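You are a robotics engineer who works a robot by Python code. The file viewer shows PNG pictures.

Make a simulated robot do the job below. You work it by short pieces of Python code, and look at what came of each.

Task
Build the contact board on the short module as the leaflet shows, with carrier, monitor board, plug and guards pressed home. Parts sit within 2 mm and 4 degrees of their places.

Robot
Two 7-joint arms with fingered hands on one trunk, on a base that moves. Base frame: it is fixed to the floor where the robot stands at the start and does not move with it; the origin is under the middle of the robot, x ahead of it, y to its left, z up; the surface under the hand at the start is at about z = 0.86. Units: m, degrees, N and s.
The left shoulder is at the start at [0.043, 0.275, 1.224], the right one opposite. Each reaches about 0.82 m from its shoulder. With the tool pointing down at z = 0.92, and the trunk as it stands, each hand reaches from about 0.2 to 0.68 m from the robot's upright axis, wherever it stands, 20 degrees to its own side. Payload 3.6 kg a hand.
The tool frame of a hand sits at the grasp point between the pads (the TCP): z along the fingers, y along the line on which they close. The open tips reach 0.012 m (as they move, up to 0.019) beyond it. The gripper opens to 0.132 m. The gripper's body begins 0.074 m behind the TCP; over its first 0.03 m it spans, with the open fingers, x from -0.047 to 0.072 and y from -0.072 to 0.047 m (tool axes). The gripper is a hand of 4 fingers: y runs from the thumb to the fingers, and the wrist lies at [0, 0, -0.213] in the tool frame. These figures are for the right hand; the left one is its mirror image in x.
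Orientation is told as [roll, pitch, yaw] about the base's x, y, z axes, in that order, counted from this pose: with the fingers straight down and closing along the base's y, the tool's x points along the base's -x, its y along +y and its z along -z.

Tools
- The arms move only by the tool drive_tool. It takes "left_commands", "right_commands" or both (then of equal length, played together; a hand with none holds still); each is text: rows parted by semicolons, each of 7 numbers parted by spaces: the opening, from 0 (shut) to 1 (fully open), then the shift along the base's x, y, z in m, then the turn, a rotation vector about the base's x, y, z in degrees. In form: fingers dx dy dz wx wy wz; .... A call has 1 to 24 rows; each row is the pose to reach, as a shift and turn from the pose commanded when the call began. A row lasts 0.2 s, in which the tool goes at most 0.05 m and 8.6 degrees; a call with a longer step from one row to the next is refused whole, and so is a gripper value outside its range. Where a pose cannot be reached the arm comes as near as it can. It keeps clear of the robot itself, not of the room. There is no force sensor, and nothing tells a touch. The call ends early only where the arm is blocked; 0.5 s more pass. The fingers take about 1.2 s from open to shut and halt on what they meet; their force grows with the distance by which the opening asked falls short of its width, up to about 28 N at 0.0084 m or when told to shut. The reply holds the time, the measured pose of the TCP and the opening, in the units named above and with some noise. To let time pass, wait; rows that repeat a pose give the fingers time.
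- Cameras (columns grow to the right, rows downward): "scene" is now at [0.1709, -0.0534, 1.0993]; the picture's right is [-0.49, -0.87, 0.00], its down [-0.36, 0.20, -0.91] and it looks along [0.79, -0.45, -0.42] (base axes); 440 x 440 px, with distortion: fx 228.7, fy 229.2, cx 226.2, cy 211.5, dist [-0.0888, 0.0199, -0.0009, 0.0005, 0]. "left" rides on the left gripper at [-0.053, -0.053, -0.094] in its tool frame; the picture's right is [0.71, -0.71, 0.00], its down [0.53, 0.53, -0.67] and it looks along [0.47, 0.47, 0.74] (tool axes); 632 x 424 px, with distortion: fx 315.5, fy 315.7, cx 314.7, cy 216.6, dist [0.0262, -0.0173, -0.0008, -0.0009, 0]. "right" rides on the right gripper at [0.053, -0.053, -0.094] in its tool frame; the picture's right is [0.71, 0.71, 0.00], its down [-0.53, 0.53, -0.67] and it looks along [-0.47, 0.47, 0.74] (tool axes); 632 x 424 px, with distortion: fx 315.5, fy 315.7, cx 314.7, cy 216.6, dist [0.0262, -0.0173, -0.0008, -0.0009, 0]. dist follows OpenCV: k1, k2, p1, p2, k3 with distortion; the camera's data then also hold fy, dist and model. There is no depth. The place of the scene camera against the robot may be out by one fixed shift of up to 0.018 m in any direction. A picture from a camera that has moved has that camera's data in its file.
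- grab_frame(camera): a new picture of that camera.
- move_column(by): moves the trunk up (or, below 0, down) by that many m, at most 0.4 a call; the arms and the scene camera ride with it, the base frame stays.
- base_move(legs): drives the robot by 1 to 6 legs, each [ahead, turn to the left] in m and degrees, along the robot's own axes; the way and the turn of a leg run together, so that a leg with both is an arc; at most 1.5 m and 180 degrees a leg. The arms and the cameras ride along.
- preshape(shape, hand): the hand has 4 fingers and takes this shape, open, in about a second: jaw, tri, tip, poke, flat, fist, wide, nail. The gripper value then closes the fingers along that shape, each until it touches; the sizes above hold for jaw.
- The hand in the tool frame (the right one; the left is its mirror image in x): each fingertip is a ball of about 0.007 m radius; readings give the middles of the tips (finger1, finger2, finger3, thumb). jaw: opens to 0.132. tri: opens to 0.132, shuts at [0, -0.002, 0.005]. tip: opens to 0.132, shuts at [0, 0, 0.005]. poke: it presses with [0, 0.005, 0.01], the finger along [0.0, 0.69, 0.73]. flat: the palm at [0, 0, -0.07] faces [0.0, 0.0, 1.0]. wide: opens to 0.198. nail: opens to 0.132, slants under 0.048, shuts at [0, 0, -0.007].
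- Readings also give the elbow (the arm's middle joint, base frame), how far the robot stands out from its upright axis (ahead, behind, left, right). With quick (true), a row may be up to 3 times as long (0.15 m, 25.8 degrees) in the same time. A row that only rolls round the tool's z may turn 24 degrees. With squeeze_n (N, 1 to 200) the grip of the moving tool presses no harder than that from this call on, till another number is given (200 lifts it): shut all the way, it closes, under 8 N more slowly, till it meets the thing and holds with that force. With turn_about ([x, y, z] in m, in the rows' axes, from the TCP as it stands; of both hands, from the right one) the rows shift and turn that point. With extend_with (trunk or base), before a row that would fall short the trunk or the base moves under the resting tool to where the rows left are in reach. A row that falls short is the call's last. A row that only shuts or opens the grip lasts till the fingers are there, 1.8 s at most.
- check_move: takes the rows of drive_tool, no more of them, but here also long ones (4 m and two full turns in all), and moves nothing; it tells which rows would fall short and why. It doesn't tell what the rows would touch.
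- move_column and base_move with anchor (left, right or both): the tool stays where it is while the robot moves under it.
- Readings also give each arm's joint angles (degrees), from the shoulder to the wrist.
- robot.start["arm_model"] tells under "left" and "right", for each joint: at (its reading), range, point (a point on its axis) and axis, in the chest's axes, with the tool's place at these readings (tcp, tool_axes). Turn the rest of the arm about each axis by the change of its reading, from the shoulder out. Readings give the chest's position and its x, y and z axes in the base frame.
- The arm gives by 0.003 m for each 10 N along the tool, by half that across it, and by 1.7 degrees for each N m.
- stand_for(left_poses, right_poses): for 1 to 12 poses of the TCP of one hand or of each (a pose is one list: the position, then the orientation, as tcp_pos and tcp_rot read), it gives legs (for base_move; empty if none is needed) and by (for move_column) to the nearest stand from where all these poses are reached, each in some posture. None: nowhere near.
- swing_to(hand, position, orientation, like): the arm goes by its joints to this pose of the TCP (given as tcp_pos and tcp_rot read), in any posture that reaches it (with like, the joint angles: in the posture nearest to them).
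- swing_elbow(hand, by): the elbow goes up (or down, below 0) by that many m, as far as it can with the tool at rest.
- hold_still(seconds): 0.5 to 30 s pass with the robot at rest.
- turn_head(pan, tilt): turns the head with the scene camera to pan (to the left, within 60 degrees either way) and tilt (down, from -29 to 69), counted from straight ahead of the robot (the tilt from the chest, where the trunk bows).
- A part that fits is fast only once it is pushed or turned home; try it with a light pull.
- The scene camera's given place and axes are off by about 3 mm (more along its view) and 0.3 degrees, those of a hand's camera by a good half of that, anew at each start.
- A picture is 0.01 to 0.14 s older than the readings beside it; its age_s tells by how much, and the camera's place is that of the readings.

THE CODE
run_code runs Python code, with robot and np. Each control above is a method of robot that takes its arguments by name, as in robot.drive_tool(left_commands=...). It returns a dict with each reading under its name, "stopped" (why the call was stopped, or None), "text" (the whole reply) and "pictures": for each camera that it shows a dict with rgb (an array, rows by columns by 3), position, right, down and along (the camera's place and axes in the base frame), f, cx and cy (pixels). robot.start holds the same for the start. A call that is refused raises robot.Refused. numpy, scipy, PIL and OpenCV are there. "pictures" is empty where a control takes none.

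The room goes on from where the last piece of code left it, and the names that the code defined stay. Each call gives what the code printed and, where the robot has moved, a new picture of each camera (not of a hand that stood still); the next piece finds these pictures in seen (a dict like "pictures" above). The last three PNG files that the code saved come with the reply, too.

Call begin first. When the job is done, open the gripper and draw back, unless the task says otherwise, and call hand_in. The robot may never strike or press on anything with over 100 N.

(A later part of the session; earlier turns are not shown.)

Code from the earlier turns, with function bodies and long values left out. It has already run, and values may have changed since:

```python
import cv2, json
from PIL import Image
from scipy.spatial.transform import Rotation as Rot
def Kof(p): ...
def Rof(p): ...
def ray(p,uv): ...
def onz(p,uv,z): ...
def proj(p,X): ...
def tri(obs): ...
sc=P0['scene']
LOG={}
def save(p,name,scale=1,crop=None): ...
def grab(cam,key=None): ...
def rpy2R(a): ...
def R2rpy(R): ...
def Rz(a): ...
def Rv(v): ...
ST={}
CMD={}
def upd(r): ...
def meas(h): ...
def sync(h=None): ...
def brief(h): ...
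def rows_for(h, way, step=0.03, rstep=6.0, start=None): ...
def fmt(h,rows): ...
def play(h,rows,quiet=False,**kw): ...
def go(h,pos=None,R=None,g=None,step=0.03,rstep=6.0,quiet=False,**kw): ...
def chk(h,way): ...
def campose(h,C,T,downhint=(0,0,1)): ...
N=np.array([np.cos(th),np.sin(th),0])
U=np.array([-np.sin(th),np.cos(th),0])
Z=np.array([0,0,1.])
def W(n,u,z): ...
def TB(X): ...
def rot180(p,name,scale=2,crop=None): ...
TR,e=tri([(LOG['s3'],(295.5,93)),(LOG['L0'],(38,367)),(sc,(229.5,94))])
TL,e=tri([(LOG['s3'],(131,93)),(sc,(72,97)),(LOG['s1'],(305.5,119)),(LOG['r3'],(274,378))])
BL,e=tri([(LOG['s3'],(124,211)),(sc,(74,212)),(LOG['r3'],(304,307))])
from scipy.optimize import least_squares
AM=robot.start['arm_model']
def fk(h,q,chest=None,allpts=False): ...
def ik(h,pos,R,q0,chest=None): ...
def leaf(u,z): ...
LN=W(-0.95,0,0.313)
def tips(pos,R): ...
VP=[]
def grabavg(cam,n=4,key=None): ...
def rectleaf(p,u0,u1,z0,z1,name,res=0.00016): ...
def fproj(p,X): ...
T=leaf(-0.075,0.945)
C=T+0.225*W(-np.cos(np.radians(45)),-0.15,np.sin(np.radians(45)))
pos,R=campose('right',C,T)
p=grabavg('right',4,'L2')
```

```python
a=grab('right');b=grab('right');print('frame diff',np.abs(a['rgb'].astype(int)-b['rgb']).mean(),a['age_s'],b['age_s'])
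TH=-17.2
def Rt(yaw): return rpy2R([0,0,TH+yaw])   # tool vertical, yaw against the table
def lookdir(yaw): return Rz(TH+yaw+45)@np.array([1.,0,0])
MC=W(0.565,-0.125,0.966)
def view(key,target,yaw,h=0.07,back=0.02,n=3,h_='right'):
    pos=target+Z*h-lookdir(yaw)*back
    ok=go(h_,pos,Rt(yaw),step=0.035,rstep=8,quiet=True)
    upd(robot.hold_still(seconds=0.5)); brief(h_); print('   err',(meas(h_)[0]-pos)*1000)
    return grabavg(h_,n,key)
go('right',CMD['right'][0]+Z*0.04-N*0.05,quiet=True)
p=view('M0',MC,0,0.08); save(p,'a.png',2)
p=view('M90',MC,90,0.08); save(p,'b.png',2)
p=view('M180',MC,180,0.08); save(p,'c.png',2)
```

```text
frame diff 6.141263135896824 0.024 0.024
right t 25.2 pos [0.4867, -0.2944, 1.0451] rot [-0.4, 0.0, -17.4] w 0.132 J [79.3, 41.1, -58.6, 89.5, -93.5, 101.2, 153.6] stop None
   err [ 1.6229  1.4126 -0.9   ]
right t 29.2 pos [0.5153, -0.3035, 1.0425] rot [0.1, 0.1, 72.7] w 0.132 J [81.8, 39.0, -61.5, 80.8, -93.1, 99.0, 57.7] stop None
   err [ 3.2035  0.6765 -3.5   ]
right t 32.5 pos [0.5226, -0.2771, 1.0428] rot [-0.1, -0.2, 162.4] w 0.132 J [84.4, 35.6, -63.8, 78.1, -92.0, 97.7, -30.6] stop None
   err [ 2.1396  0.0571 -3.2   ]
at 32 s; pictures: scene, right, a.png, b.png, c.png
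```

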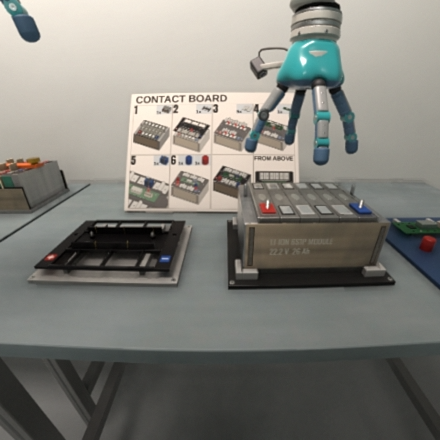

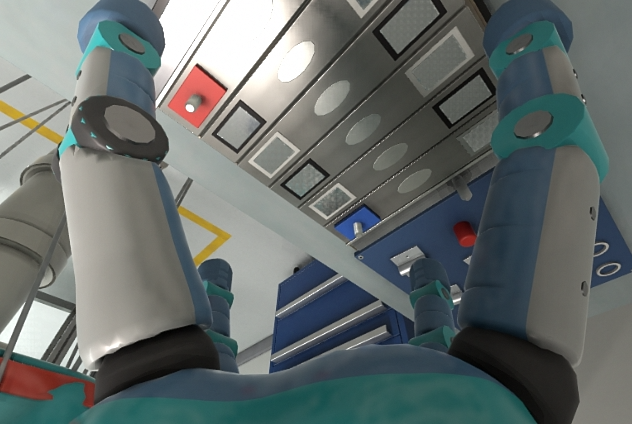

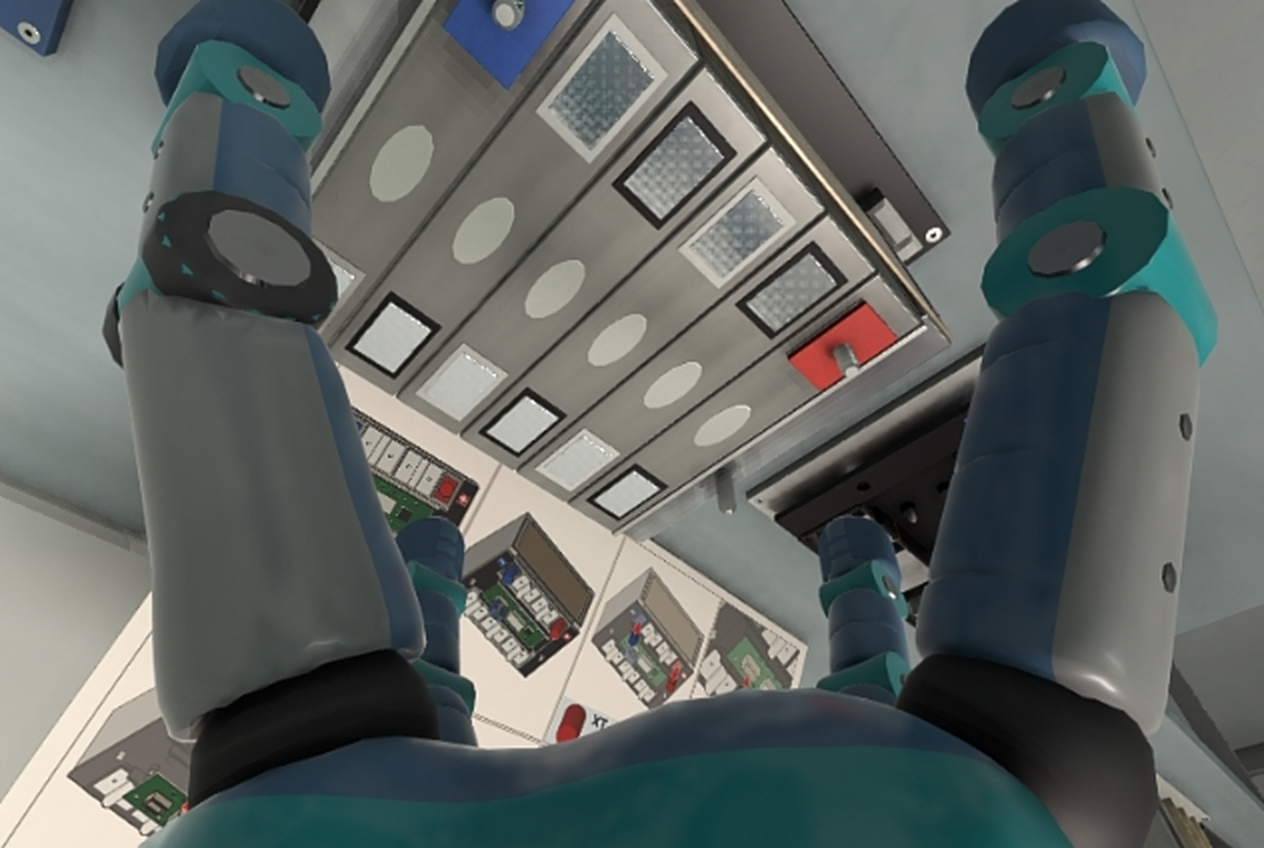

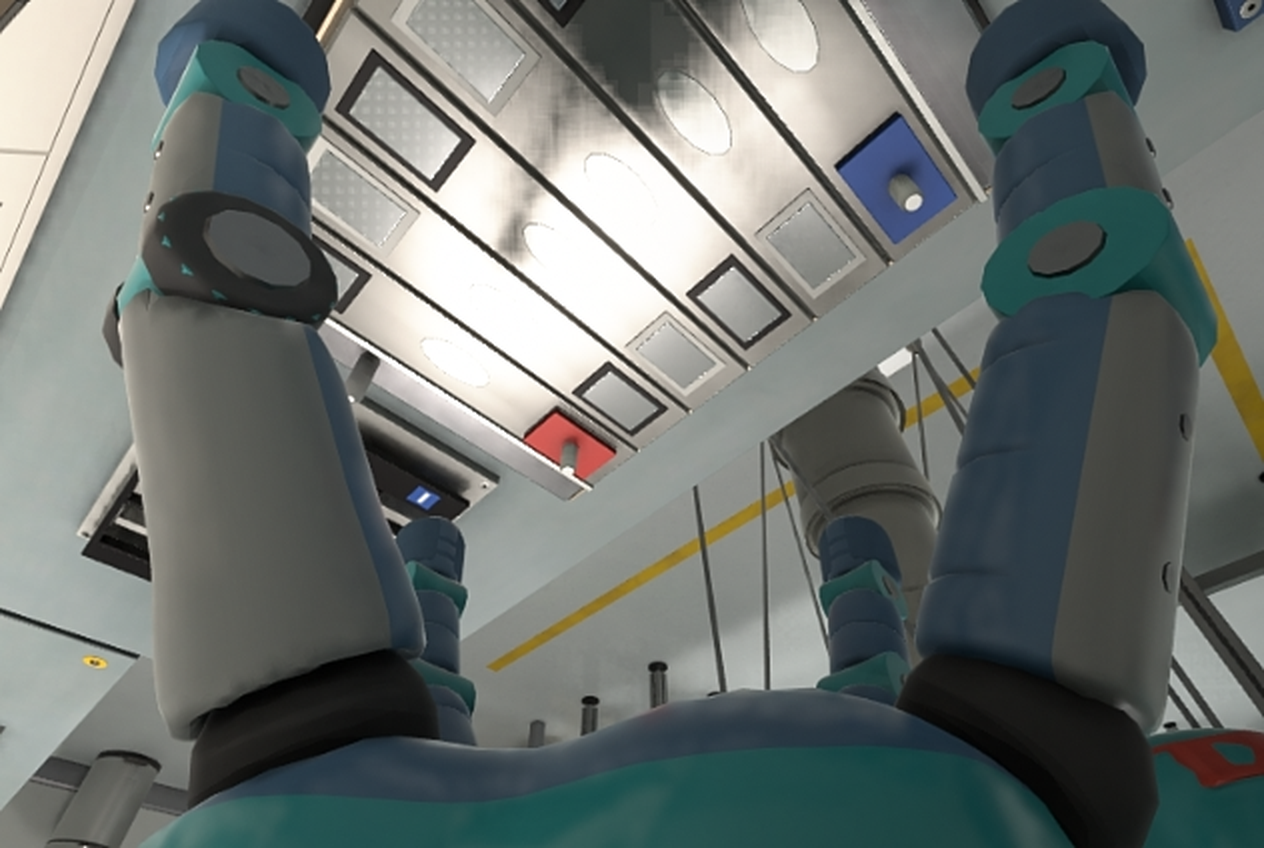

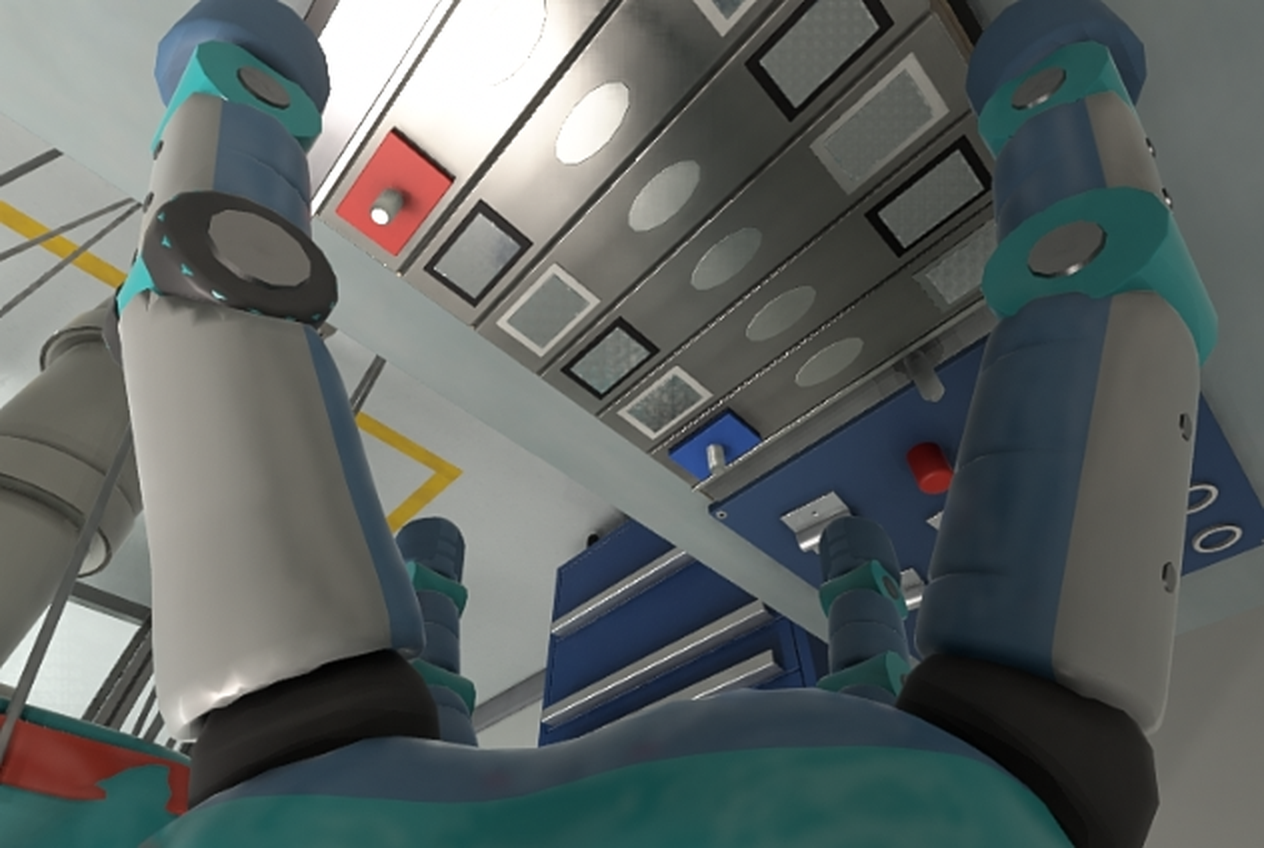

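```python
for i in range(8):
    upd(robot.hold_still(seconds=0.5)); p=grab('right'); t,R=meas('right')
    print(ST['time'],t,ST['right_tcp_rot'],p['position'],p['along'],R.T@(p['position']-t),ST['robot x, y, heading'],ST['chest position'])
print(CMD['right'][0])
```

```text
33.0 [ 0.5226 -0.2771  1.0429] [-0.1, -0.2, 162.3] [ 0.5885 -0.2414  1.1367] [-0.5972 -0.3055 -0.7417] [ 0.0516 -0.0542 -0.0939] [0.0602, -0.0055, -16.6] [0.0642, -0.0091, 1.2021]
33.5 [ 0.5226 -0.2771  1.0429] [-0.1, -0.2, 162.3] [ 0.5885 -0.2414  1.1367] [-0.5971 -0.3055 -0.7417] [ 0.0516 -0.0542 -0.0939] [0.0602, -0.0055, -16.6] [0.0641, -0.0091, 1.2021]
34.0 [ 0.5226 -0.2771  1.0429] [-0.1, -0.2, 162.3] [ 0.5885 -0.2414  1.1367] [-0.5971 -0.3055 -0.7417] [ 0.0516 -0.0542 -0.0939] [0.0602, -0.0055, -16.6] [0.0641, -0.0091, 1.2021]
34.5 [ 0.5228 -0.2761  1.044 ] [-0.1, -0.2, 162.3] [ 0.5885 -0.2414  1.1369] [-0.5971 -0.3054 -0.7418] [ 0.0517 -0.0532 -0.093 ] [0.0602, -0.0055, -16.6] [0.0641, -0.0091, 1.2021]
35.0 [ 0.5228 -0.2761  1.0442] [-0.1, -0.2, 162.3] [ 0.5885 -0.2414  1.137 ] [-0.5971 -0.3054 -0.7418] [ 0.0517 -0.0532 -0.0929] [0.0602, -0.0055, -16.6] [0.0641, -0.0091, 1.2021]
35.5 [ 0.5227 -0.2761  1.0442] [-0.1, -0.3, 162.3] [ 0.5884 -0.2414  1.137 ] [-0.5973 -0.3055 -0.7416] [ 0.0516 -0.0532 -0.093 ] [0.0602, -0.0055, -16.6] [0.0641, -0.0091, 1.2021]
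36.0 [ 0.5227 -0.2761  1.0442] [-0.1, -0.3, 162.3] [ 0.5884 -0.2414  1.137 ] [-0.5974 -0.3055 -0.7415] [ 0.0516 -0.0532 -0.093 ] [0.0602, -0.0055, -16.6] [0.0641, -0.0091, 1.2021]
36.5 [ 0.5227 -0.2761  1.0442] [-0.1, -0.3, 162.3] [ 0.5884 -0.2414  1.137 ] [-0.5974 -0.3055 -0.7415] [ 0.0516 -0.0532 -0.093 ] [0.0602, -0.0055, -16.6] [0.0641, -0.0091, 1.2021]
[ 0.5205 -0.2772  1.046 ]
at 37 s; pictures: scene
```

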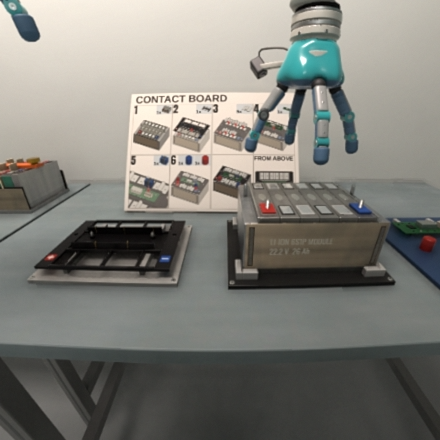

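```python
MOUNT=[]
def logmount(p,h='right'):
    t,R=meas(h); MOUNT.append((h,R.T@(p['position']-t),R.T@Rof(p)))
def viewp(key,pos,R,n=3,h='right',step=0.035):
    ok=go(h,pos,R,step=step,rstep=8,quiet=True)
    upd(robot.hold_still(seconds=0.5)); brief(h)
    p=grabavg(h,n,key); p['J']=ST[h+'_joint angles']; logmount(p,h); return p
def view(key,target,yaw,h=0.07,back=0.02,n=3):
    return viewp(key,target+Z*h-lookdir(yaw)*back,Rt(yaw),n)
MC=W(0.565,-0.125,0.966)
p=view('M270',MC,270,0.09,0.04); save(p,'a.png',2)
p=view('M225',MC,225,0.09,0.04)
p=view('M135',MC,135,0.09,0.04)
p=view('M45',MC,45,0.09,0.04)
# near top-down view
C=MC+Z*0.23+N*0.02
pos,R=campose('right',C,MC-N*0.03,downhint=-N)
print(TB(pos),R2rpy(R),TB(tips(pos,R)),ik('right',pos,R,ST['right_joint angles']))
C=MC+Z*0.23-U*0.02
pos,R=campose('right',C,MC+U*0.03,downhint=U)
print(TB(pos),R2rpy(R),TB(tips(pos,R)),ik('right',pos,R,ST['right_joint angles']))
C=MC+Z*0.23-N*0.02
pos,R=campose('right',C,MC+N*0.03,downhint=N)
print(TB(pos),R2rpy(R),TB(tips(pos,R)),ik('right',pos,R,ST['right_joint angles']))
```

```text
right t 39.9 pos [0.4858, -0.2513, 1.0534] rot [-0.1, 0.0, -107.2] w 0.132 J [83.9, 37.3, -62.4, 89.0, -90.4, 99.1, -111.6] stop None
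right t 41.9 pos [0.5163, -0.248, 1.0529] rot [-0.2, 0.0, -152.3] w 0.132 J [85.8, 33.2, -63.3, 79.5, -91.4, 98.6, -71.8] stop None
right t 45.2 pos [0.5416, -0.3, 1.0526] rot [0.2, -0.1, 117.5] w 0.132 J [85.8, 34.8, -63.4, 70.6, -92.4, 98.5, 8.1] stop None
right t 48.4 pos [0.4931, -0.3237, 1.0531] rot [0.0, 0.0, 27.6] w 0.132 J [79.8, 44.0, -58.3, 86.9, -92.5, 101.1, 103.4] stop None
[ 0.5666 -0.1242  1.0768] [-21.7815  20.3014 114.0314] [[ 0.6142 -0.1757  1.0978]
 [ 0.5243 -0.176   1.047 ]
 [ 0.524  -0.0727  1.0471]
 [ 0.6139 -0.0725  1.0979]] (array([  86.6,   49.5,  -69.5,  111.6, -112.4,   86.3,   35.7]), 0.0)
[ 0.5658 -0.1266  1.0768] [-21.7815  20.3014  24.0314] [[ 0.5143 -0.1742  1.0978]
 [ 0.514  -0.0843  1.047 ]
 [ 0.6173 -0.084   1.0471]
 [ 0.6175 -0.1739  1.0979]] (array([ 96.6,  26.1, -77.9,  71.3, -94.6, 115. , 106.6]), 0.0)
[ 0.5634 -0.1258  1.0768] [-21.7815  20.3014 -65.9686] [[ 0.5158 -0.0743  1.0978]
 [ 0.6057 -0.074   1.047 ]
 [ 0.606  -0.1773  1.0471]
 [ 0.5161 -0.1775  1.0979]] (array([ 98.8,  25.8, -90.7,  41.9, -53.6, 110.7, 172. ]), 0.01)
at 48 s; pictures: scene, right, a.png
```

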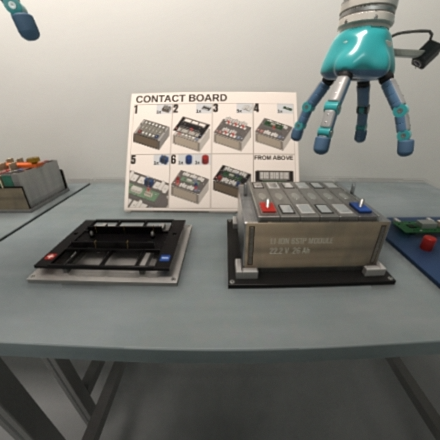

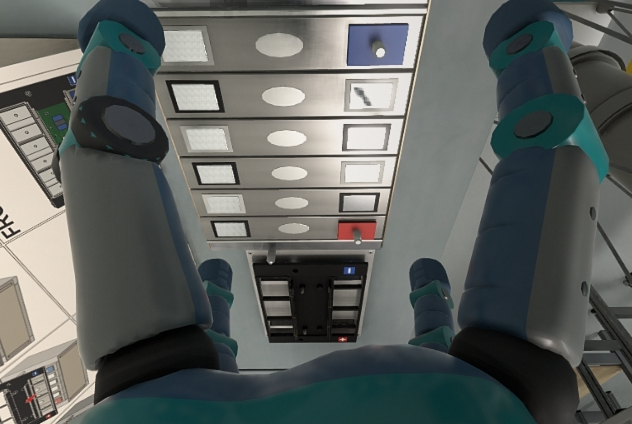

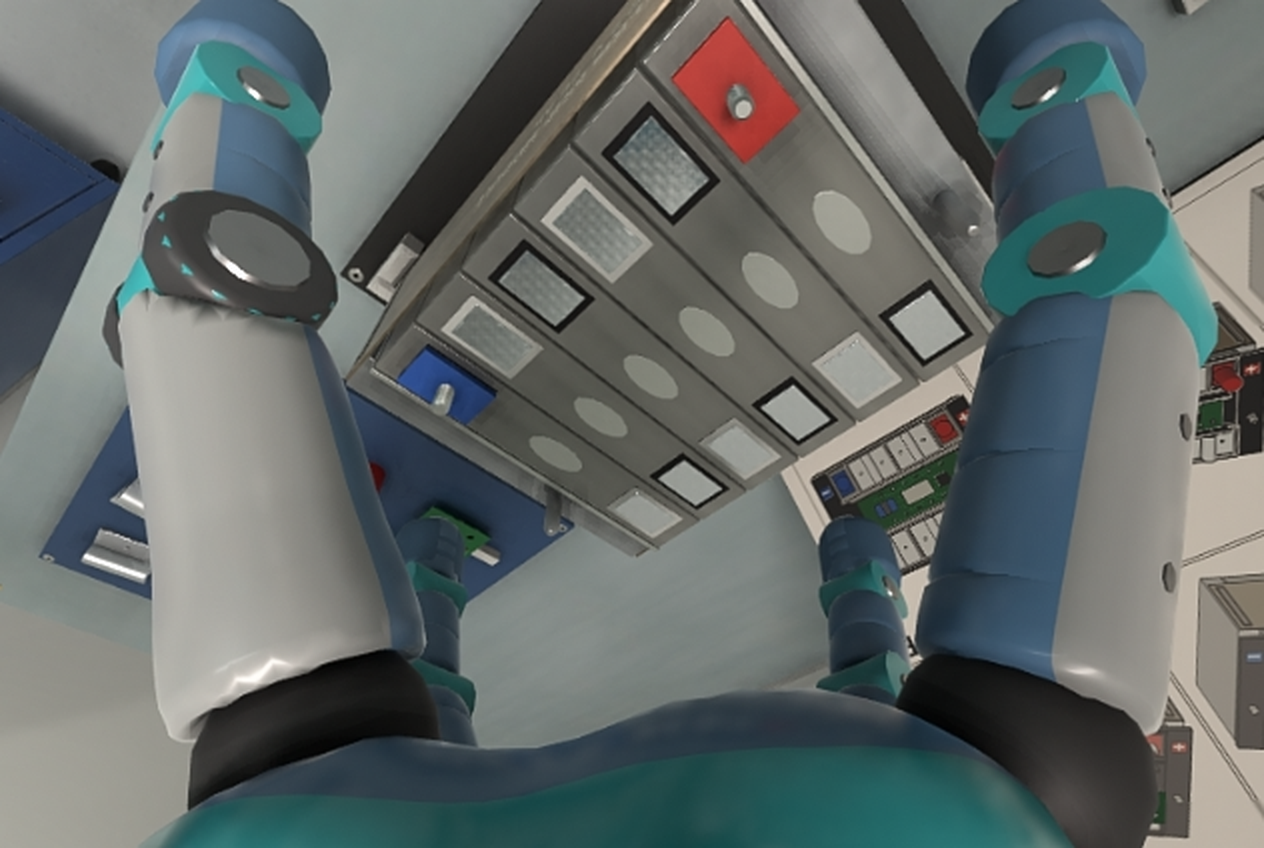

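```python
C=MC+Z*0.23+N*0.02
pos,R=campose('right',C,MC-N*0.03,downhint=-N)
go('right',MC+Z*0.13,Rt(135),rstep=8,quiet=True)
p=viewp('MT1',pos,R); save(p,'a.png',2)
C=MC+Z*0.23+U*0.02
pos,R=campose('right',C,MC-U*0.03,downhint=-U)
print(ik('right',pos,R,ST['right_joint angles']))
go('right',MC+Z*0.13,Rt(180),rstep=8,quiet=True)
p=viewp('MT2',pos,R); save(p,'b.png',2)
go('right',MC+Z*0.13,Rt(135),rstep=8,quiet=True)
from PIL import ImageDraw
def ortho(p,n0,n1,u0,u1,z,res=0.0002,interp=cv2.INTER_CUBIC):
    # image up = +n, image left = +u
    us=np.arange(u1,u0,-res); ns=np.arange(n1,n0,-res)
    uu,nn=np.meshgrid(us,ns)
    X=nn[...,None]*N+uu[...,None]*U+z*Z
    uv=fproj(p,X.reshape(-1,3)).reshape(*uu.shape,2).astype(np.float32)
    return cv2.remap(p['rgb'],uv[...,0],uv[...,1],interp)
def grid(img,n0,n1,u0,u1,res,step=0.01,lines=False,label=None):
    im=Image.fromarray(img).convert('RGB'); d=ImageDraw.Draw(im,'RGBA')
    for u in np.arange(np.ceil(u0/step)*step,u1,step):
        x=(u1-u)/res; d.line([(x,0),(x,im.height if lines else 8)],fill=(255,255,0,90 if lines else 255)); d.text((x+2,8),'%g'%round(u*1000,1),fill=(255,0,255))
    for n in np.arange(np.ceil(n0/step)*step,n1,step):
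        y=(n1-n)/res; d.line([(0,y),(im.width if lines else 8,y)],fill=(255,255,0,90 if lines else 255)); d.text((9,y-10),'%g'%round(n*1000,1),fill=(255,0,255))
    if label: d.text((im.width-70,im.height-14),label,fill=(0,255,255))
    return np.array(im)
def tile(ims,cols):
    h=max(i.shape[0] for i in ims);w=max(i.shape[1] for i in ims);rows=(len(ims)+cols-1)//cols
    o=np.zeros((rows*(h+4),cols*(w+4),3),np.uint8)
    for k,i in enumerate(ims): o[(k//cols)*(h+4):(k//cols)*(h+4)+i.shape[0],(k%cols)*(w+4):(k%cols)*(w+4)+i.shape[1]]=i
    return o
def sv(a,name): Image.fromarray(a).save(name)
B=(0.47,0.65,-0.24,-0.01)
keys=['M0','M45','M90','M135','M180','M225','M270','MT1','MT2']
sv(tile([grid(ortho(LOG[k],*B,0.962,0.0005),*B,0.0005,0.02,True,k) for k in keys],3),'c.png')
```

```text
right t 53.1 pos [0.5068, -0.2859, 1.0734] rot [-21.5, 20.3, 113.9] w 0.132 J [84.1, 47.9, -66.2, 110.8, -114.0, 89.2, 34.7] stop None
(array([ 67.7,  46.7, -42.6,  90.2, -83.1,  86.8, -81.1]), 0.01)
right t 57.2 pos [0.5048, -0.284, 1.0745] rot [-21.8, 20.5, -156.3] w 0.132 J [72.0, 50.1, -50.4, 90.1, -78.0, 81.0, -81.8] stop None
at 60 s; pictures: scene, right, a.png, b.png, c.png
```

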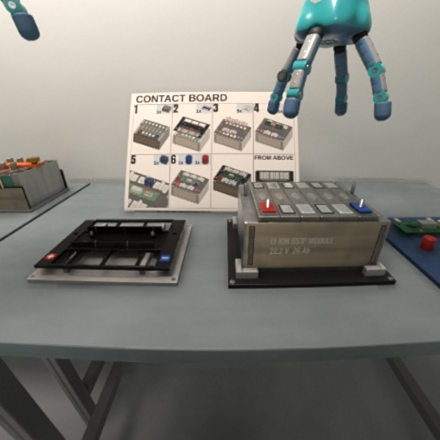

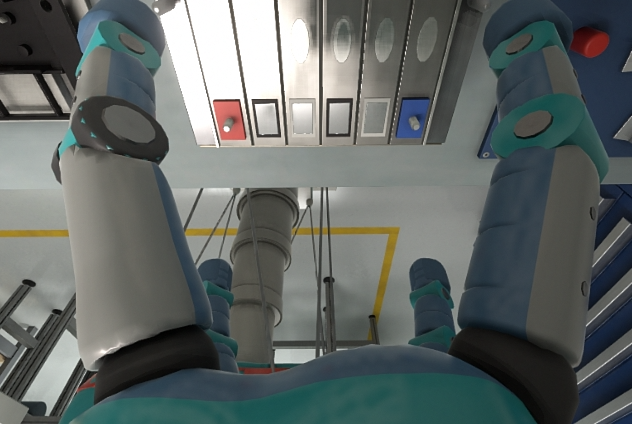

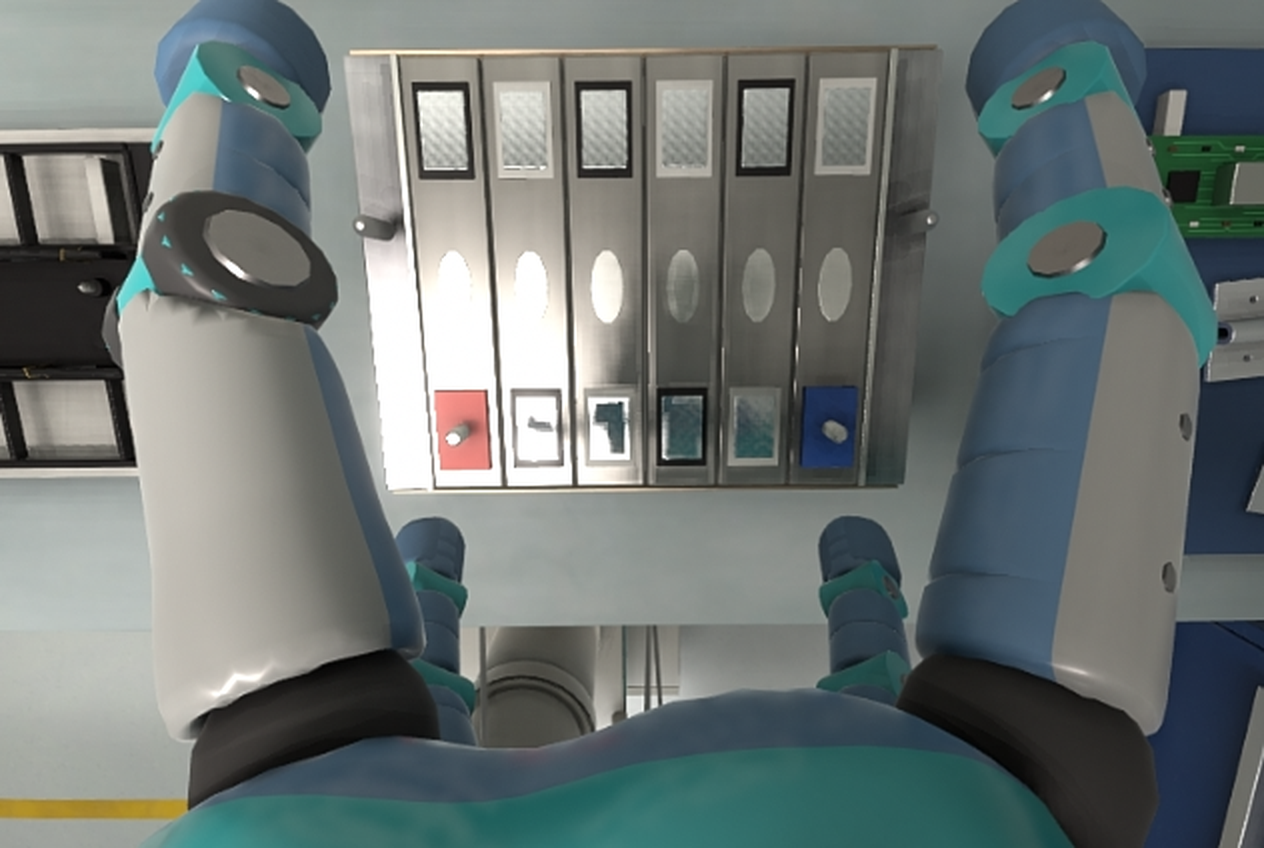

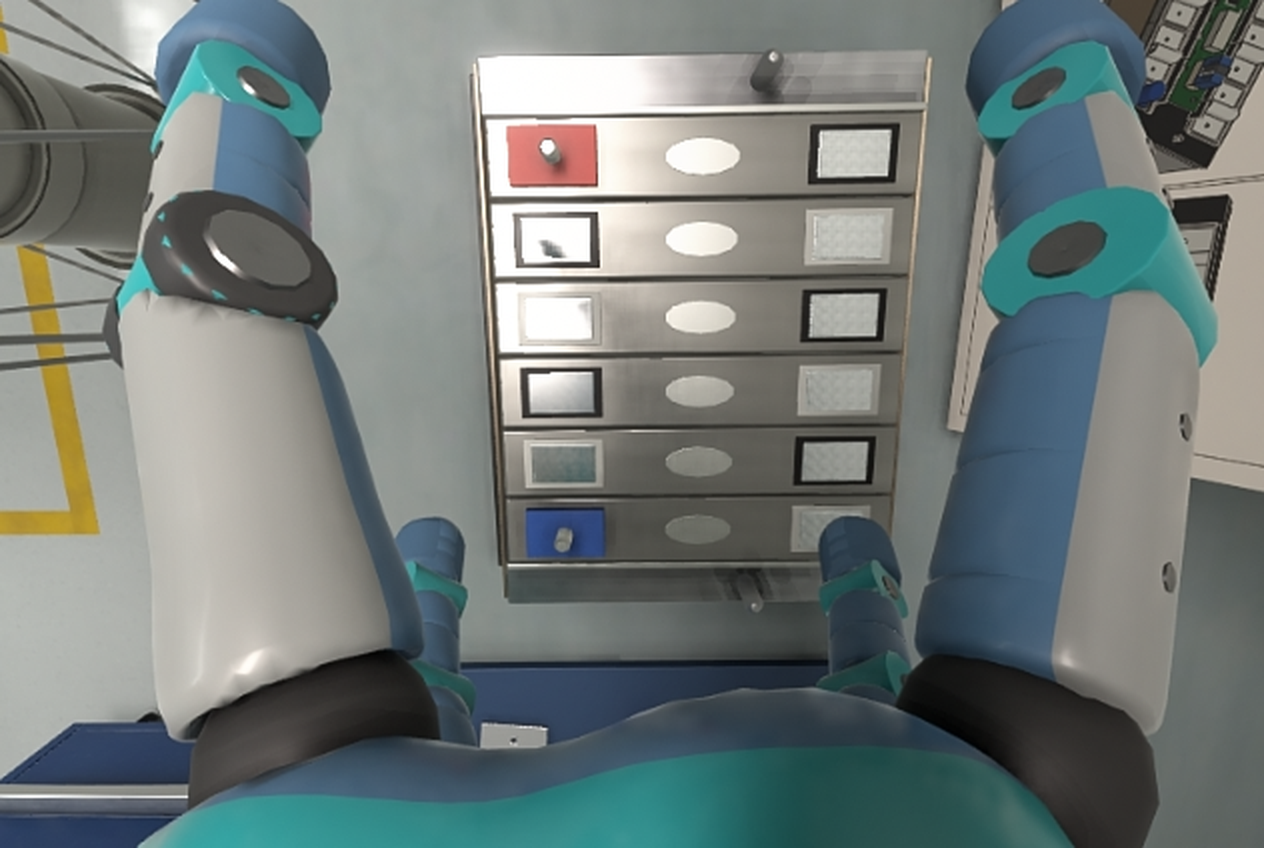

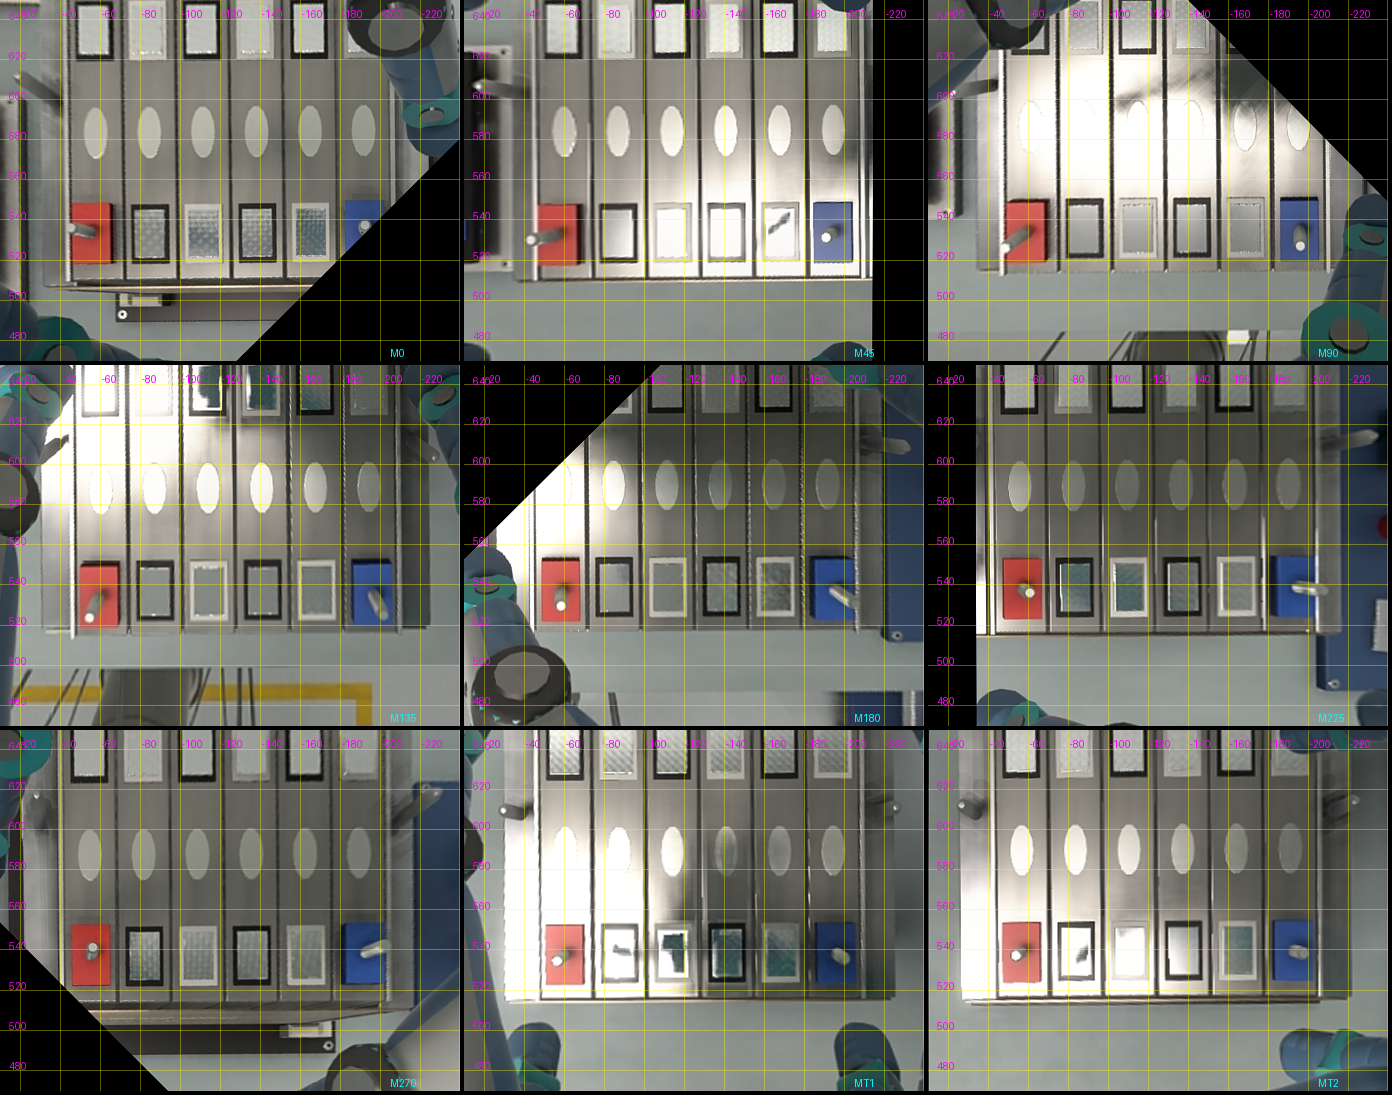

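```python
from scipy import ndimage as ndi
def samp(p,X):
    uv=fproj(p,X.reshape(-1,3)); g=p.setdefault('gray',p['rgb'].astype(float).mean(2))
    v=ndi.map_coordinates(g,[uv[:,1],uv[:,0]],order=3,mode='nearest').reshape(X.shape[:-1])
    ok=((uv[:,0]>1)&(uv[:,0]<g.shape[1]-2)&(uv[:,1]>1)&(uv[:,1]<g.shape[0]-2)).reshape(X.shape[:-1])
    return v,ok
def fit_ell(p,c,z,a=0.0128,b=0.0057):
    c=np.array(c,float)
    for it,w in enumerate([0.003,0.0015,0.001]):
        t=np.linspace(0,2*np.pi,48,endpoint=False)
        e=np.c_[a*np.cos(t),b*np.sin(t)]; nr=np.c_[np.cos(t)/a,np.sin(t)/b]; nr/=np.linalg.norm(nr,axis=1,keepdims=True)
        s=np.arange(-w,w+1e-6,0.00005)
        q=c+e[:,None,:]+nr[:,None,:]*s[None,:,None]
        v,ok=samp(p,q[...,0:1]*N+q[...,1:2]*U+z*Z)
        if not ok.all(): return None
        g=-ndi.gaussian_filter1d(v,4,axis=1,order=1)
        k=g.argmax(1); d=s[k]; st=g.max(1)
        f=lambda x:(d-nr@x[:2]-x[2])*1000
        r=least_squares(f,[0,0,0],loss='cauchy',f_scale=0.15); c=c+r.x[:2]
    return c,np.median(np.abs(r.fun)),np.median(st)*20,r.x[2]
def fit_rect(p,c,z,a=0.015,b=0.0095):
    c=np.array(c,float)
    for it,w in enumerate([0.002,0.001]):
        ds=[];sts=[]
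        for nr,half,ln in [((1,0),a,b),((-1,0),a,b),((0,1),b,a),((0,-1),b,a)]:
            nr=np.array(nr,float);tg=nr[::-1]
            s=np.arange(-w,w+1e-6,0.00005); t=np.linspace(-0.7*ln,0.7*ln,25)
            q=c+nr*half+t[:,None,None]*tg+s[None,:,None]*nr
            v,ok=samp(p,q[...,0:1]*N+q[...,1:2]*U+z*Z)
            if not ok.all(): return None
            g=ndi.gaussian_filter1d(v.mean(0),3,order=1); ds.append(s[g.argmax()]); sts.append(g.max()*20)
        c=c+np.array([ds[0]-ds[1],ds[2]-ds[3]])/2
    return c,(ds[0]+ds[1])/2,(ds[2]+ds[3])/2,min(sts)
off={'M0':(0.5835,-0.1115),'M45':(0.584,-0.114),'M90':(0.5865,-0.115),'M135':(0.5885,-0.114),'M180':(0.5895,-0.1115),'M225':(0.5895,-0.1095),'M270':(0.5875,-0.1085),'MT1':(0.589,-0.114),'MT2':(0.5895,-0.1105)}
OBS=[]
for k in keys:
    p=LOG[k]; o=np.array(off[k])
    for i in range(6):
        r=fit_ell(p,o+[0.00018*(i-2),-0.0269*(i-2)],0.962)
        if r and r[1]<0.08 and r[2]>8: OBS.append((k,'e%d'%i,fproj(p,W(*r[0],0.962))[0]))
        if r: print(k,i,r[0],np.round(r[1:],4))
```

```text
M0 0 [ 0.5837 -0.0576] [ 0.1152 45.8548  0.0001]
M0 1 [ 0.584  -0.0844] [ 0.0958 55.1071  0.0001]
M0 2 [ 0.5842 -0.1112] [ 0.0833 57.4973  0.0001]
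M0 3 [ 0.5845 -0.138 ] [ 0.0802 61.419   0.0001]
M0 4 [ 0.5847 -0.1648] [ 0.0592 67.2337  0.0001]
M0 5 [ 0.585  -0.1915] [ 0.0579 65.9077  0.0001]
M45 0 [ 0.5843 -0.0599] [ 0.1735 50.9805 -0.0001]
M45 1 [ 0.5845 -0.0868] [ 0.1428 68.1003 -0.    ]
M45 2 [ 0.5847 -0.1137] [ 0.1168 80.0935 -0.0001]
M45 3 [ 0.5849 -0.1406] [ 0.0618 86.4502 -0.0001]
M45 4 [ 0.5851 -0.1676] [  0.07   111.7186  -0.0001]
M45 5 [ 0.5854 -0.1945] [  0.0748 101.6121  -0.0001]
M90 0 [ 0.5868 -0.061 ] [ 0.1257 15.1142 -0.0002]
M90 1 [ 0.5869 -0.088 ] [ 0.214   0.9349 -0.0003]
M90 2 [ 0.587  -0.1148] [ 0.1242  1.6947 -0.0003]
M90 3 [ 0.5871 -0.1415] [ 0.1406  4.4033 -0.0002]
M90 4 [ 0.5876 -0.1683] [ 0.0928 72.6151 -0.0003]
M135 0 [ 0.5879 -0.0601] [ 0.077  22.1842 -0.0002]
M135 1 [ 0.5883 -0.087 ] [ 0.0787 68.7303 -0.0002]
M135 2 [ 0.5887 -0.1138] [ 0.0616 91.5263 -0.0002]
M135 3 [ 0.5889 -0.1406] [ 0.115  99.2244 -0.0001]
M135 4 [ 0.5891 -0.1674] [ 0.0751 78.2127 -0.0001]
M135 5 [ 0.5894 -0.1943] [ 0.1207 49.7775  0.    ]
M180 1 [ 0.59   -0.0845] [  0.1    105.1211  -0.0002]
M180 2 [ 0.5902 -0.1112] [ 0.1269 64.4677 -0.0001]
M180 3 [ 0.5903 -0.138 ] [ 0.0952 35.0818  0.    ]
M180 4 [ 0.5906 -0.1648] [ 0.076  28.4057  0.0001]
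M180 5 [ 0.5907 -0.1916] [ 0.0936 32.3642  0.0002]
M225 0 [ 0.5895 -0.0557] [ 0.0786 70.3653 -0.    ]
M225 1 [ 0.5898 -0.0825] [ 0.089  36.4885  0.    ]
M225 2 [ 0.5901 -0.1094] [ 0.1268 25.9428  0.0001]
M225 3 [ 0.5902 -0.1362] [ 0.1262 26.5121  0.0002]
M225 4 [ 0.5906 -0.1632] [ 0.1117 27.2854  0.0002]
M225 5 [ 0.5907 -0.19  ] [ 0.116  22.2482  0.0003]
M270 0 [ 0.5877 -0.0547] [ 0.0539 51.343   0.0001]
M270 1 [ 0.5879 -0.0816] [ 0.0594 47.3182  0.0001]
M270 2 [ 0.5882 -0.1085] [ 0.1041 43.2851  0.0001]
M270 3 [ 0.5884 -0.1354] [ 0.0831 38.2857  0.0001]
M270 4 [ 0.5886 -0.1623] [ 0.1206 34.9069  0.0001]
M270 5 [ 0.5889 -0.1893] [ 0.0851 31.8761  0.0002]
MT1 0 [ 0.5895 -0.0604] [ 0.2245  7.1754 -0.0003]
MT1 1 [ 0.589  -0.0873] [ 0.2047 34.5482  0.    ]
MT1 2 [ 0.5895 -0.114 ] [ 0.0662 83.2709 -0.0002]
MT1 3 [ 0.5896 -0.1408] [ 0.112  33.772  -0.0001]
MT1 4 [ 0.5898 -0.1676] [ 0.1122 44.8903 -0.0001]
MT1 5 [ 0.59   -0.1943] [ 0.1031 51.894  -0.    ]
MT2 0 [ 0.5901 -0.0567] [ 0.0854 93.145  -0.0001]
MT2 1 [ 0.5903 -0.0835] [ 0.0889 85.0171 -0.0001]
MT2 2 [ 0.5905 -0.1103] [ 0.0816 84.1335 -0.0001]
MT2 3 [ 0.5908 -0.1371] [ 0.0745 62.3227 -0.0001]
MT2 4 [ 0.5909 -0.164 ] [ 0.0999 42.5518 -0.0001]
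MT2 5 [ 0.5911 -0.1909] [ 0.0844 28.264   0.    ]
at 60 s; pictures: none, as the robot has not moved
```

```python
OBS=[]
for k in keys:
    p=LOG[k]; o=np.array(off[k])
    for i in range(6):
        r=fit_ell(p,o+[0.00018*(i-2),-0.0269*(i-2)],0.962)
        if r and r[1]<0.15 and r[2]>20: OBS.append((k,'e%d'%i,fproj(p,W(*r[0],0.962))[0]))
def raw(p):
    if 'raw' not in p: p['raw']=(np.array(p['position']),Rof(p))
    return p['raw']
def corr(p,x):
    C,Rc=raw(p); q=dict(p); R2=Rc@Rot.from_rotvec(x[3:6]).as_matrix()
    q['position']=C+Rc@x[:3]; q['right'],q['down'],q['along']=R2.T
    return q
def BA(OBS,prior=(0.003,0.3),show=True):
    names=sorted(set(o[1] for o in OBS)); names=[n for n in names if sum(o[1]==n for o in OBS)>=2]
    obs=[o for o in OBS if o[1] in names]
    X0=np.array([tri([(corr(LOG[k],np.zeros(6)),uv) for k,n,uv in obs if n==nm])[0] for nm in names])
    ks=sorted(set(o[0] for o in obs))
    def f(x):
        X=x[6:].reshape(-1,3); cs={k:corr(LOG[k],x[:6]) for k in ks}
        r=[fproj(cs[k],X[names.index(n)])[0]-uv for k,n,uv in obs]
        return np.r_[np.ravel(r),x[:3]/prior[0]*0.15,np.degrees(x[3:6])/prior[1]*0.15]
    s=least_squares(f,np.r_[np.zeros(6),X0.ravel()],x_scale=0.001,loss='soft_l1',f_scale=0.3)
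    cov=np.linalg.inv(s.jac.T@s.jac)*np.mean(s.fun[:-6]**2)
    if show:
        print('mount mm',s.x[:3]*1000,'deg',np.degrees(s.x[3:6]),'rms',np.sqrt(np.mean(s.fun[:-6]**2)))
        sd=np.sqrt(np.diag(cov));print('sd',sd[:3]*1000,np.degrees(sd[3:6]),sd[6:9]*1000)
        for n,X in zip(names,s.x[6:].reshape(-1,3)): print(n,TB(X)*1000)
        rr=s.fun[:-6].reshape(-1,2)
        for k in ks: print(k,np.mean([r for r,o in zip(rr,obs) if o[0]==k],0),end='; ')
    return s.x[:6],dict(zip(names,s.x[6:].reshape(-1,3)))
XM,FE=BA(OBS)
print()
for h,t,R in MOUNT: print(t,R[:,2],R[:,0])
```

```text
mount mm [-1.0076  2.5288  2.4294] deg [ 0.3798 -0.6067  0.9803] rms 0.48459716394553565
sd [1.0847 1.6157 2.6798] [0.3101 0.2939 0.3834] [0.6979 0.7916 0.9843]
e0 [588.1102 -58.5221 962.3765]
e1 [587.7726 -85.1756 962.0013]
e2 [ 587.5181 -111.8373  961.9443]
e3 [ 587.1523 -138.529   961.9177]
e4 [ 586.8497 -165.2624  961.8609]
e5 [ 586.5691 -191.877   961.8892]
M0 [-0.113   0.2553]; M135 [ 0.1029 -0.8754]; M180 [ 0.5618 -0.0223]; M225 [-0.2111  0.1732]; M270 [-0.0516 -0.3675]; M45 [0.012  0.9999]; M90 [-0.5595  0.0675]; MT1 [0.6031 0.8613]; MT2 [-0.1945 -0.3774]; 
[ 0.0532 -0.0528 -0.0936] [-0.472   0.4714  0.745 ] [ 0.7058  0.7084 -0.0011]
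[ 0.0528 -0.0534 -0.0934] [-0.4725  0.4723  0.7441] [0.7088 0.7054 0.0023]
[ 0.0507 -0.0538 -0.0946] [-0.4717  0.4729  0.7442] [ 0.7078  0.7065 -0.0003]
[ 0.0542 -0.0537 -0.094 ] [-0.474   0.4739  0.7421] [0.7077 0.7066 0.0008]
[ 0.0518 -0.0531 -0.0934] [-0.4733  0.471   0.7444] [0.7055 0.7088 0.0001]
[ 0.0523 -0.0536 -0.0933] [-0.4724  0.4713  0.7448] [0.707  0.7073 0.0009]
at 60 s; pictures: none, as the robot has not moved
```

```python
def vents(p,z=0.962,guess=(0.5875,-0.1115)):
    out={}
    for i in range(6):
        r=fit_ell(p,np.array(guess)+[0.00024*(i-2),-0.0268*(i-2)],z)
        if r and r[1]<0.16 and r[2]>20: out[i]=r[0]
    return out
def ventpose(p,guess):
    v=vents(p,0.962,guess); i=np.array(list(v)); P=np.array(list(v.values()))
    A=np.c_[np.ones(len(i)),i-2.5]; c=np.linalg.lstsq(A,P,rcond=None)[0]
    return np.round([c[0,0]*1000,c[0,1]*1000,np.degrees(np.arctan2(c[1,0],-c[1,1])),np.hypot(*c[1])*1000],3),len(i)
base=W(0.575,-0.125,0.966)+Z*0.08-lookdir(0)*0.02
for j,(d,yaw) in enumerate([((0,0,0),0),((0.02,0,0),0),((0,0,0),0),((-0.02,0,0),0),((0,0,0),0),((0,0.02,0),0),((0,0,0),0),((0,-0.02,0),0),((0,0,0),0),((0,0,0.03),0),((0,0,0),0),((0,0,-0.02),0),((0,0,0),0),((0,0,0),-10),((0,0,0),0)]):
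    go('right',base+W(*d),Rt(yaw),quiet=True,rstep=8); upd(robot.hold_still(seconds=0.5))
    p=grabavg('right',2,'T%d'%j); p['J']=ST['right_joint angles']; logmount(p)
    print(d,yaw,TB(p['position']-W(*d))*1000,p['along'],ventpose(p,(0.5842,-0.1112)),ST['right_joint angles'])
```

```text
(0, 0, 0) 0 [ 509.6954 -190.3937 1138.    ] [ 0.5902  0.3113 -0.7448] (array([ 585.019, -124.111,    0.474,   26.91 ]), 6) [86.9, 43.6, -70.5, 86.6, -86.0, 92.7, 151.1]
(0.02, 0, 0) 0 [ 509.0263 -191.6328 1138.1   ] [ 0.5899  0.312  -0.7447] (array([ 583.936, -125.138,    0.415,   26.788]), 6) [87.6, 41.4, -70.8, 80.4, -86.3, 92.9, 147.1]
(0, 0, 0) 0 [ 507.9759 -190.926  1136.3   ] [ 0.5903  0.3118 -0.7445] (array([ 583.57 , -124.852,    0.456,   26.761]), 6) [86.8, 43.6, -70.5, 86.9, -86.1, 92.6, 151.2]
(-0.02, 0, 0) 0 [ 507.9103 -190.019  1136.6   ] [ 0.5901  0.3115 -0.7448] (array([ 583.819, -124.116,    0.534,   26.864]), 6) [86.3, 45.5, -70.1, 92.6, -85.7, 92.4, 155.0]
(0, 0, 0) 0 [ 509.1541 -192.0268 1136.1   ] [ 0.5908  0.3121 -0.7439] (array([ 584.899, -125.569,    0.479,   26.835]), 6) [86.8, 43.6, -70.5, 86.8, -86.1, 92.6, 151.2]
(0, 0.02, 0) 0 [ 508.735  -190.3828 1136.2   ] [ 0.5918  0.3103 -0.744 ] (array([ 584.155, -124.887,    0.415,   26.83 ]), 6) [87.8, 40.4, -70.7, 84.7, -86.3, 92.6, 152.4]
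(0, 0, 0) 0 [ 510.8781 -189.8182 1135.7   ] [ 0.5909  0.3114 -0.7442] (array([ 585.482, -125.251,    0.498,   26.757]), 6) [86.9, 43.3, -70.5, 86.4, -86.2, 92.6, 151.1]
(0, -0.02, 0) 0 [ 508.1105 -189.6223 1137.    ] [ 0.5901  0.3108 -0.7451] (array([ 583.785, -124.892,    0.45 ,   26.927]), 6) [85.9, 46.3, -70.2, 88.2, -86.0, 92.5, 149.7]
(0, 0, 0) 0 [ 509.5339 -190.5484 1136.7   ] [ 0.5906  0.3114 -0.7445] (array([ 584.469, -124.062,    0.439,   26.844]), 6) [86.8, 43.5, -70.4, 86.6, -86.1, 92.6, 151.0]
(0, 0, 0.03) 0 [ 508.4399 -191.4104 1136.4   ] [ 0.5907  0.311  -0.7445] (array([ 583.331, -124.868,    0.434,   26.666]), 6) [89.5, 44.1, -69.0, 85.7, -83.9, 95.4, 150.7]
(0, 0, 0) 0 [ 508.1373 -190.7713 1136.5   ] [ 0.5913  0.3121 -0.7436] (array([ 584.424, -124.838,    0.412,   26.814]), 6) [86.8, 43.6, -70.4, 86.9, -86.1, 92.7, 151.3]
(0, 0, -0.02) 0 [ 508.8652 -190.7554 1136.9   ] [ 0.5911  0.312  -0.7439] (array([ 585.015, -124.466,    0.457,   26.799]), 6) [85.1, 43.2, -71.3, 87.3, -87.6, 90.9, 151.4]
(0, 0, 0) 0 [ 506.8546 -193.0526 1135.9   ] [ 0.5916  0.3108 -0.7438] (array([ 582.596, -125.348,    0.514,   26.785]), 6) [86.7, 43.8, -70.4, 86.9, -86.2, 92.6, 151.1]
(0, 0, 0) -10 [ 499.792 -181.735 1137.3  ] [ 0.6356  0.2019 -0.7451] (array([ 583.936, -123.91 ,    0.404,   26.771]), 6) [86.9, 43.8, -70.5, 86.7, -85.8, 92.7, 161.1]
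(0, 0, 0) 0 [ 509.402  -190.7986 1137.3   ] [ 0.5891  0.3101 -0.7462] (array([ 584.936, -123.731,    0.49 ,   26.851]), 6) [86.8, 43.6, -70.3, 86.5, -85.9, 92.9, 151.1]
at 80 s; pictures: scene, right
```

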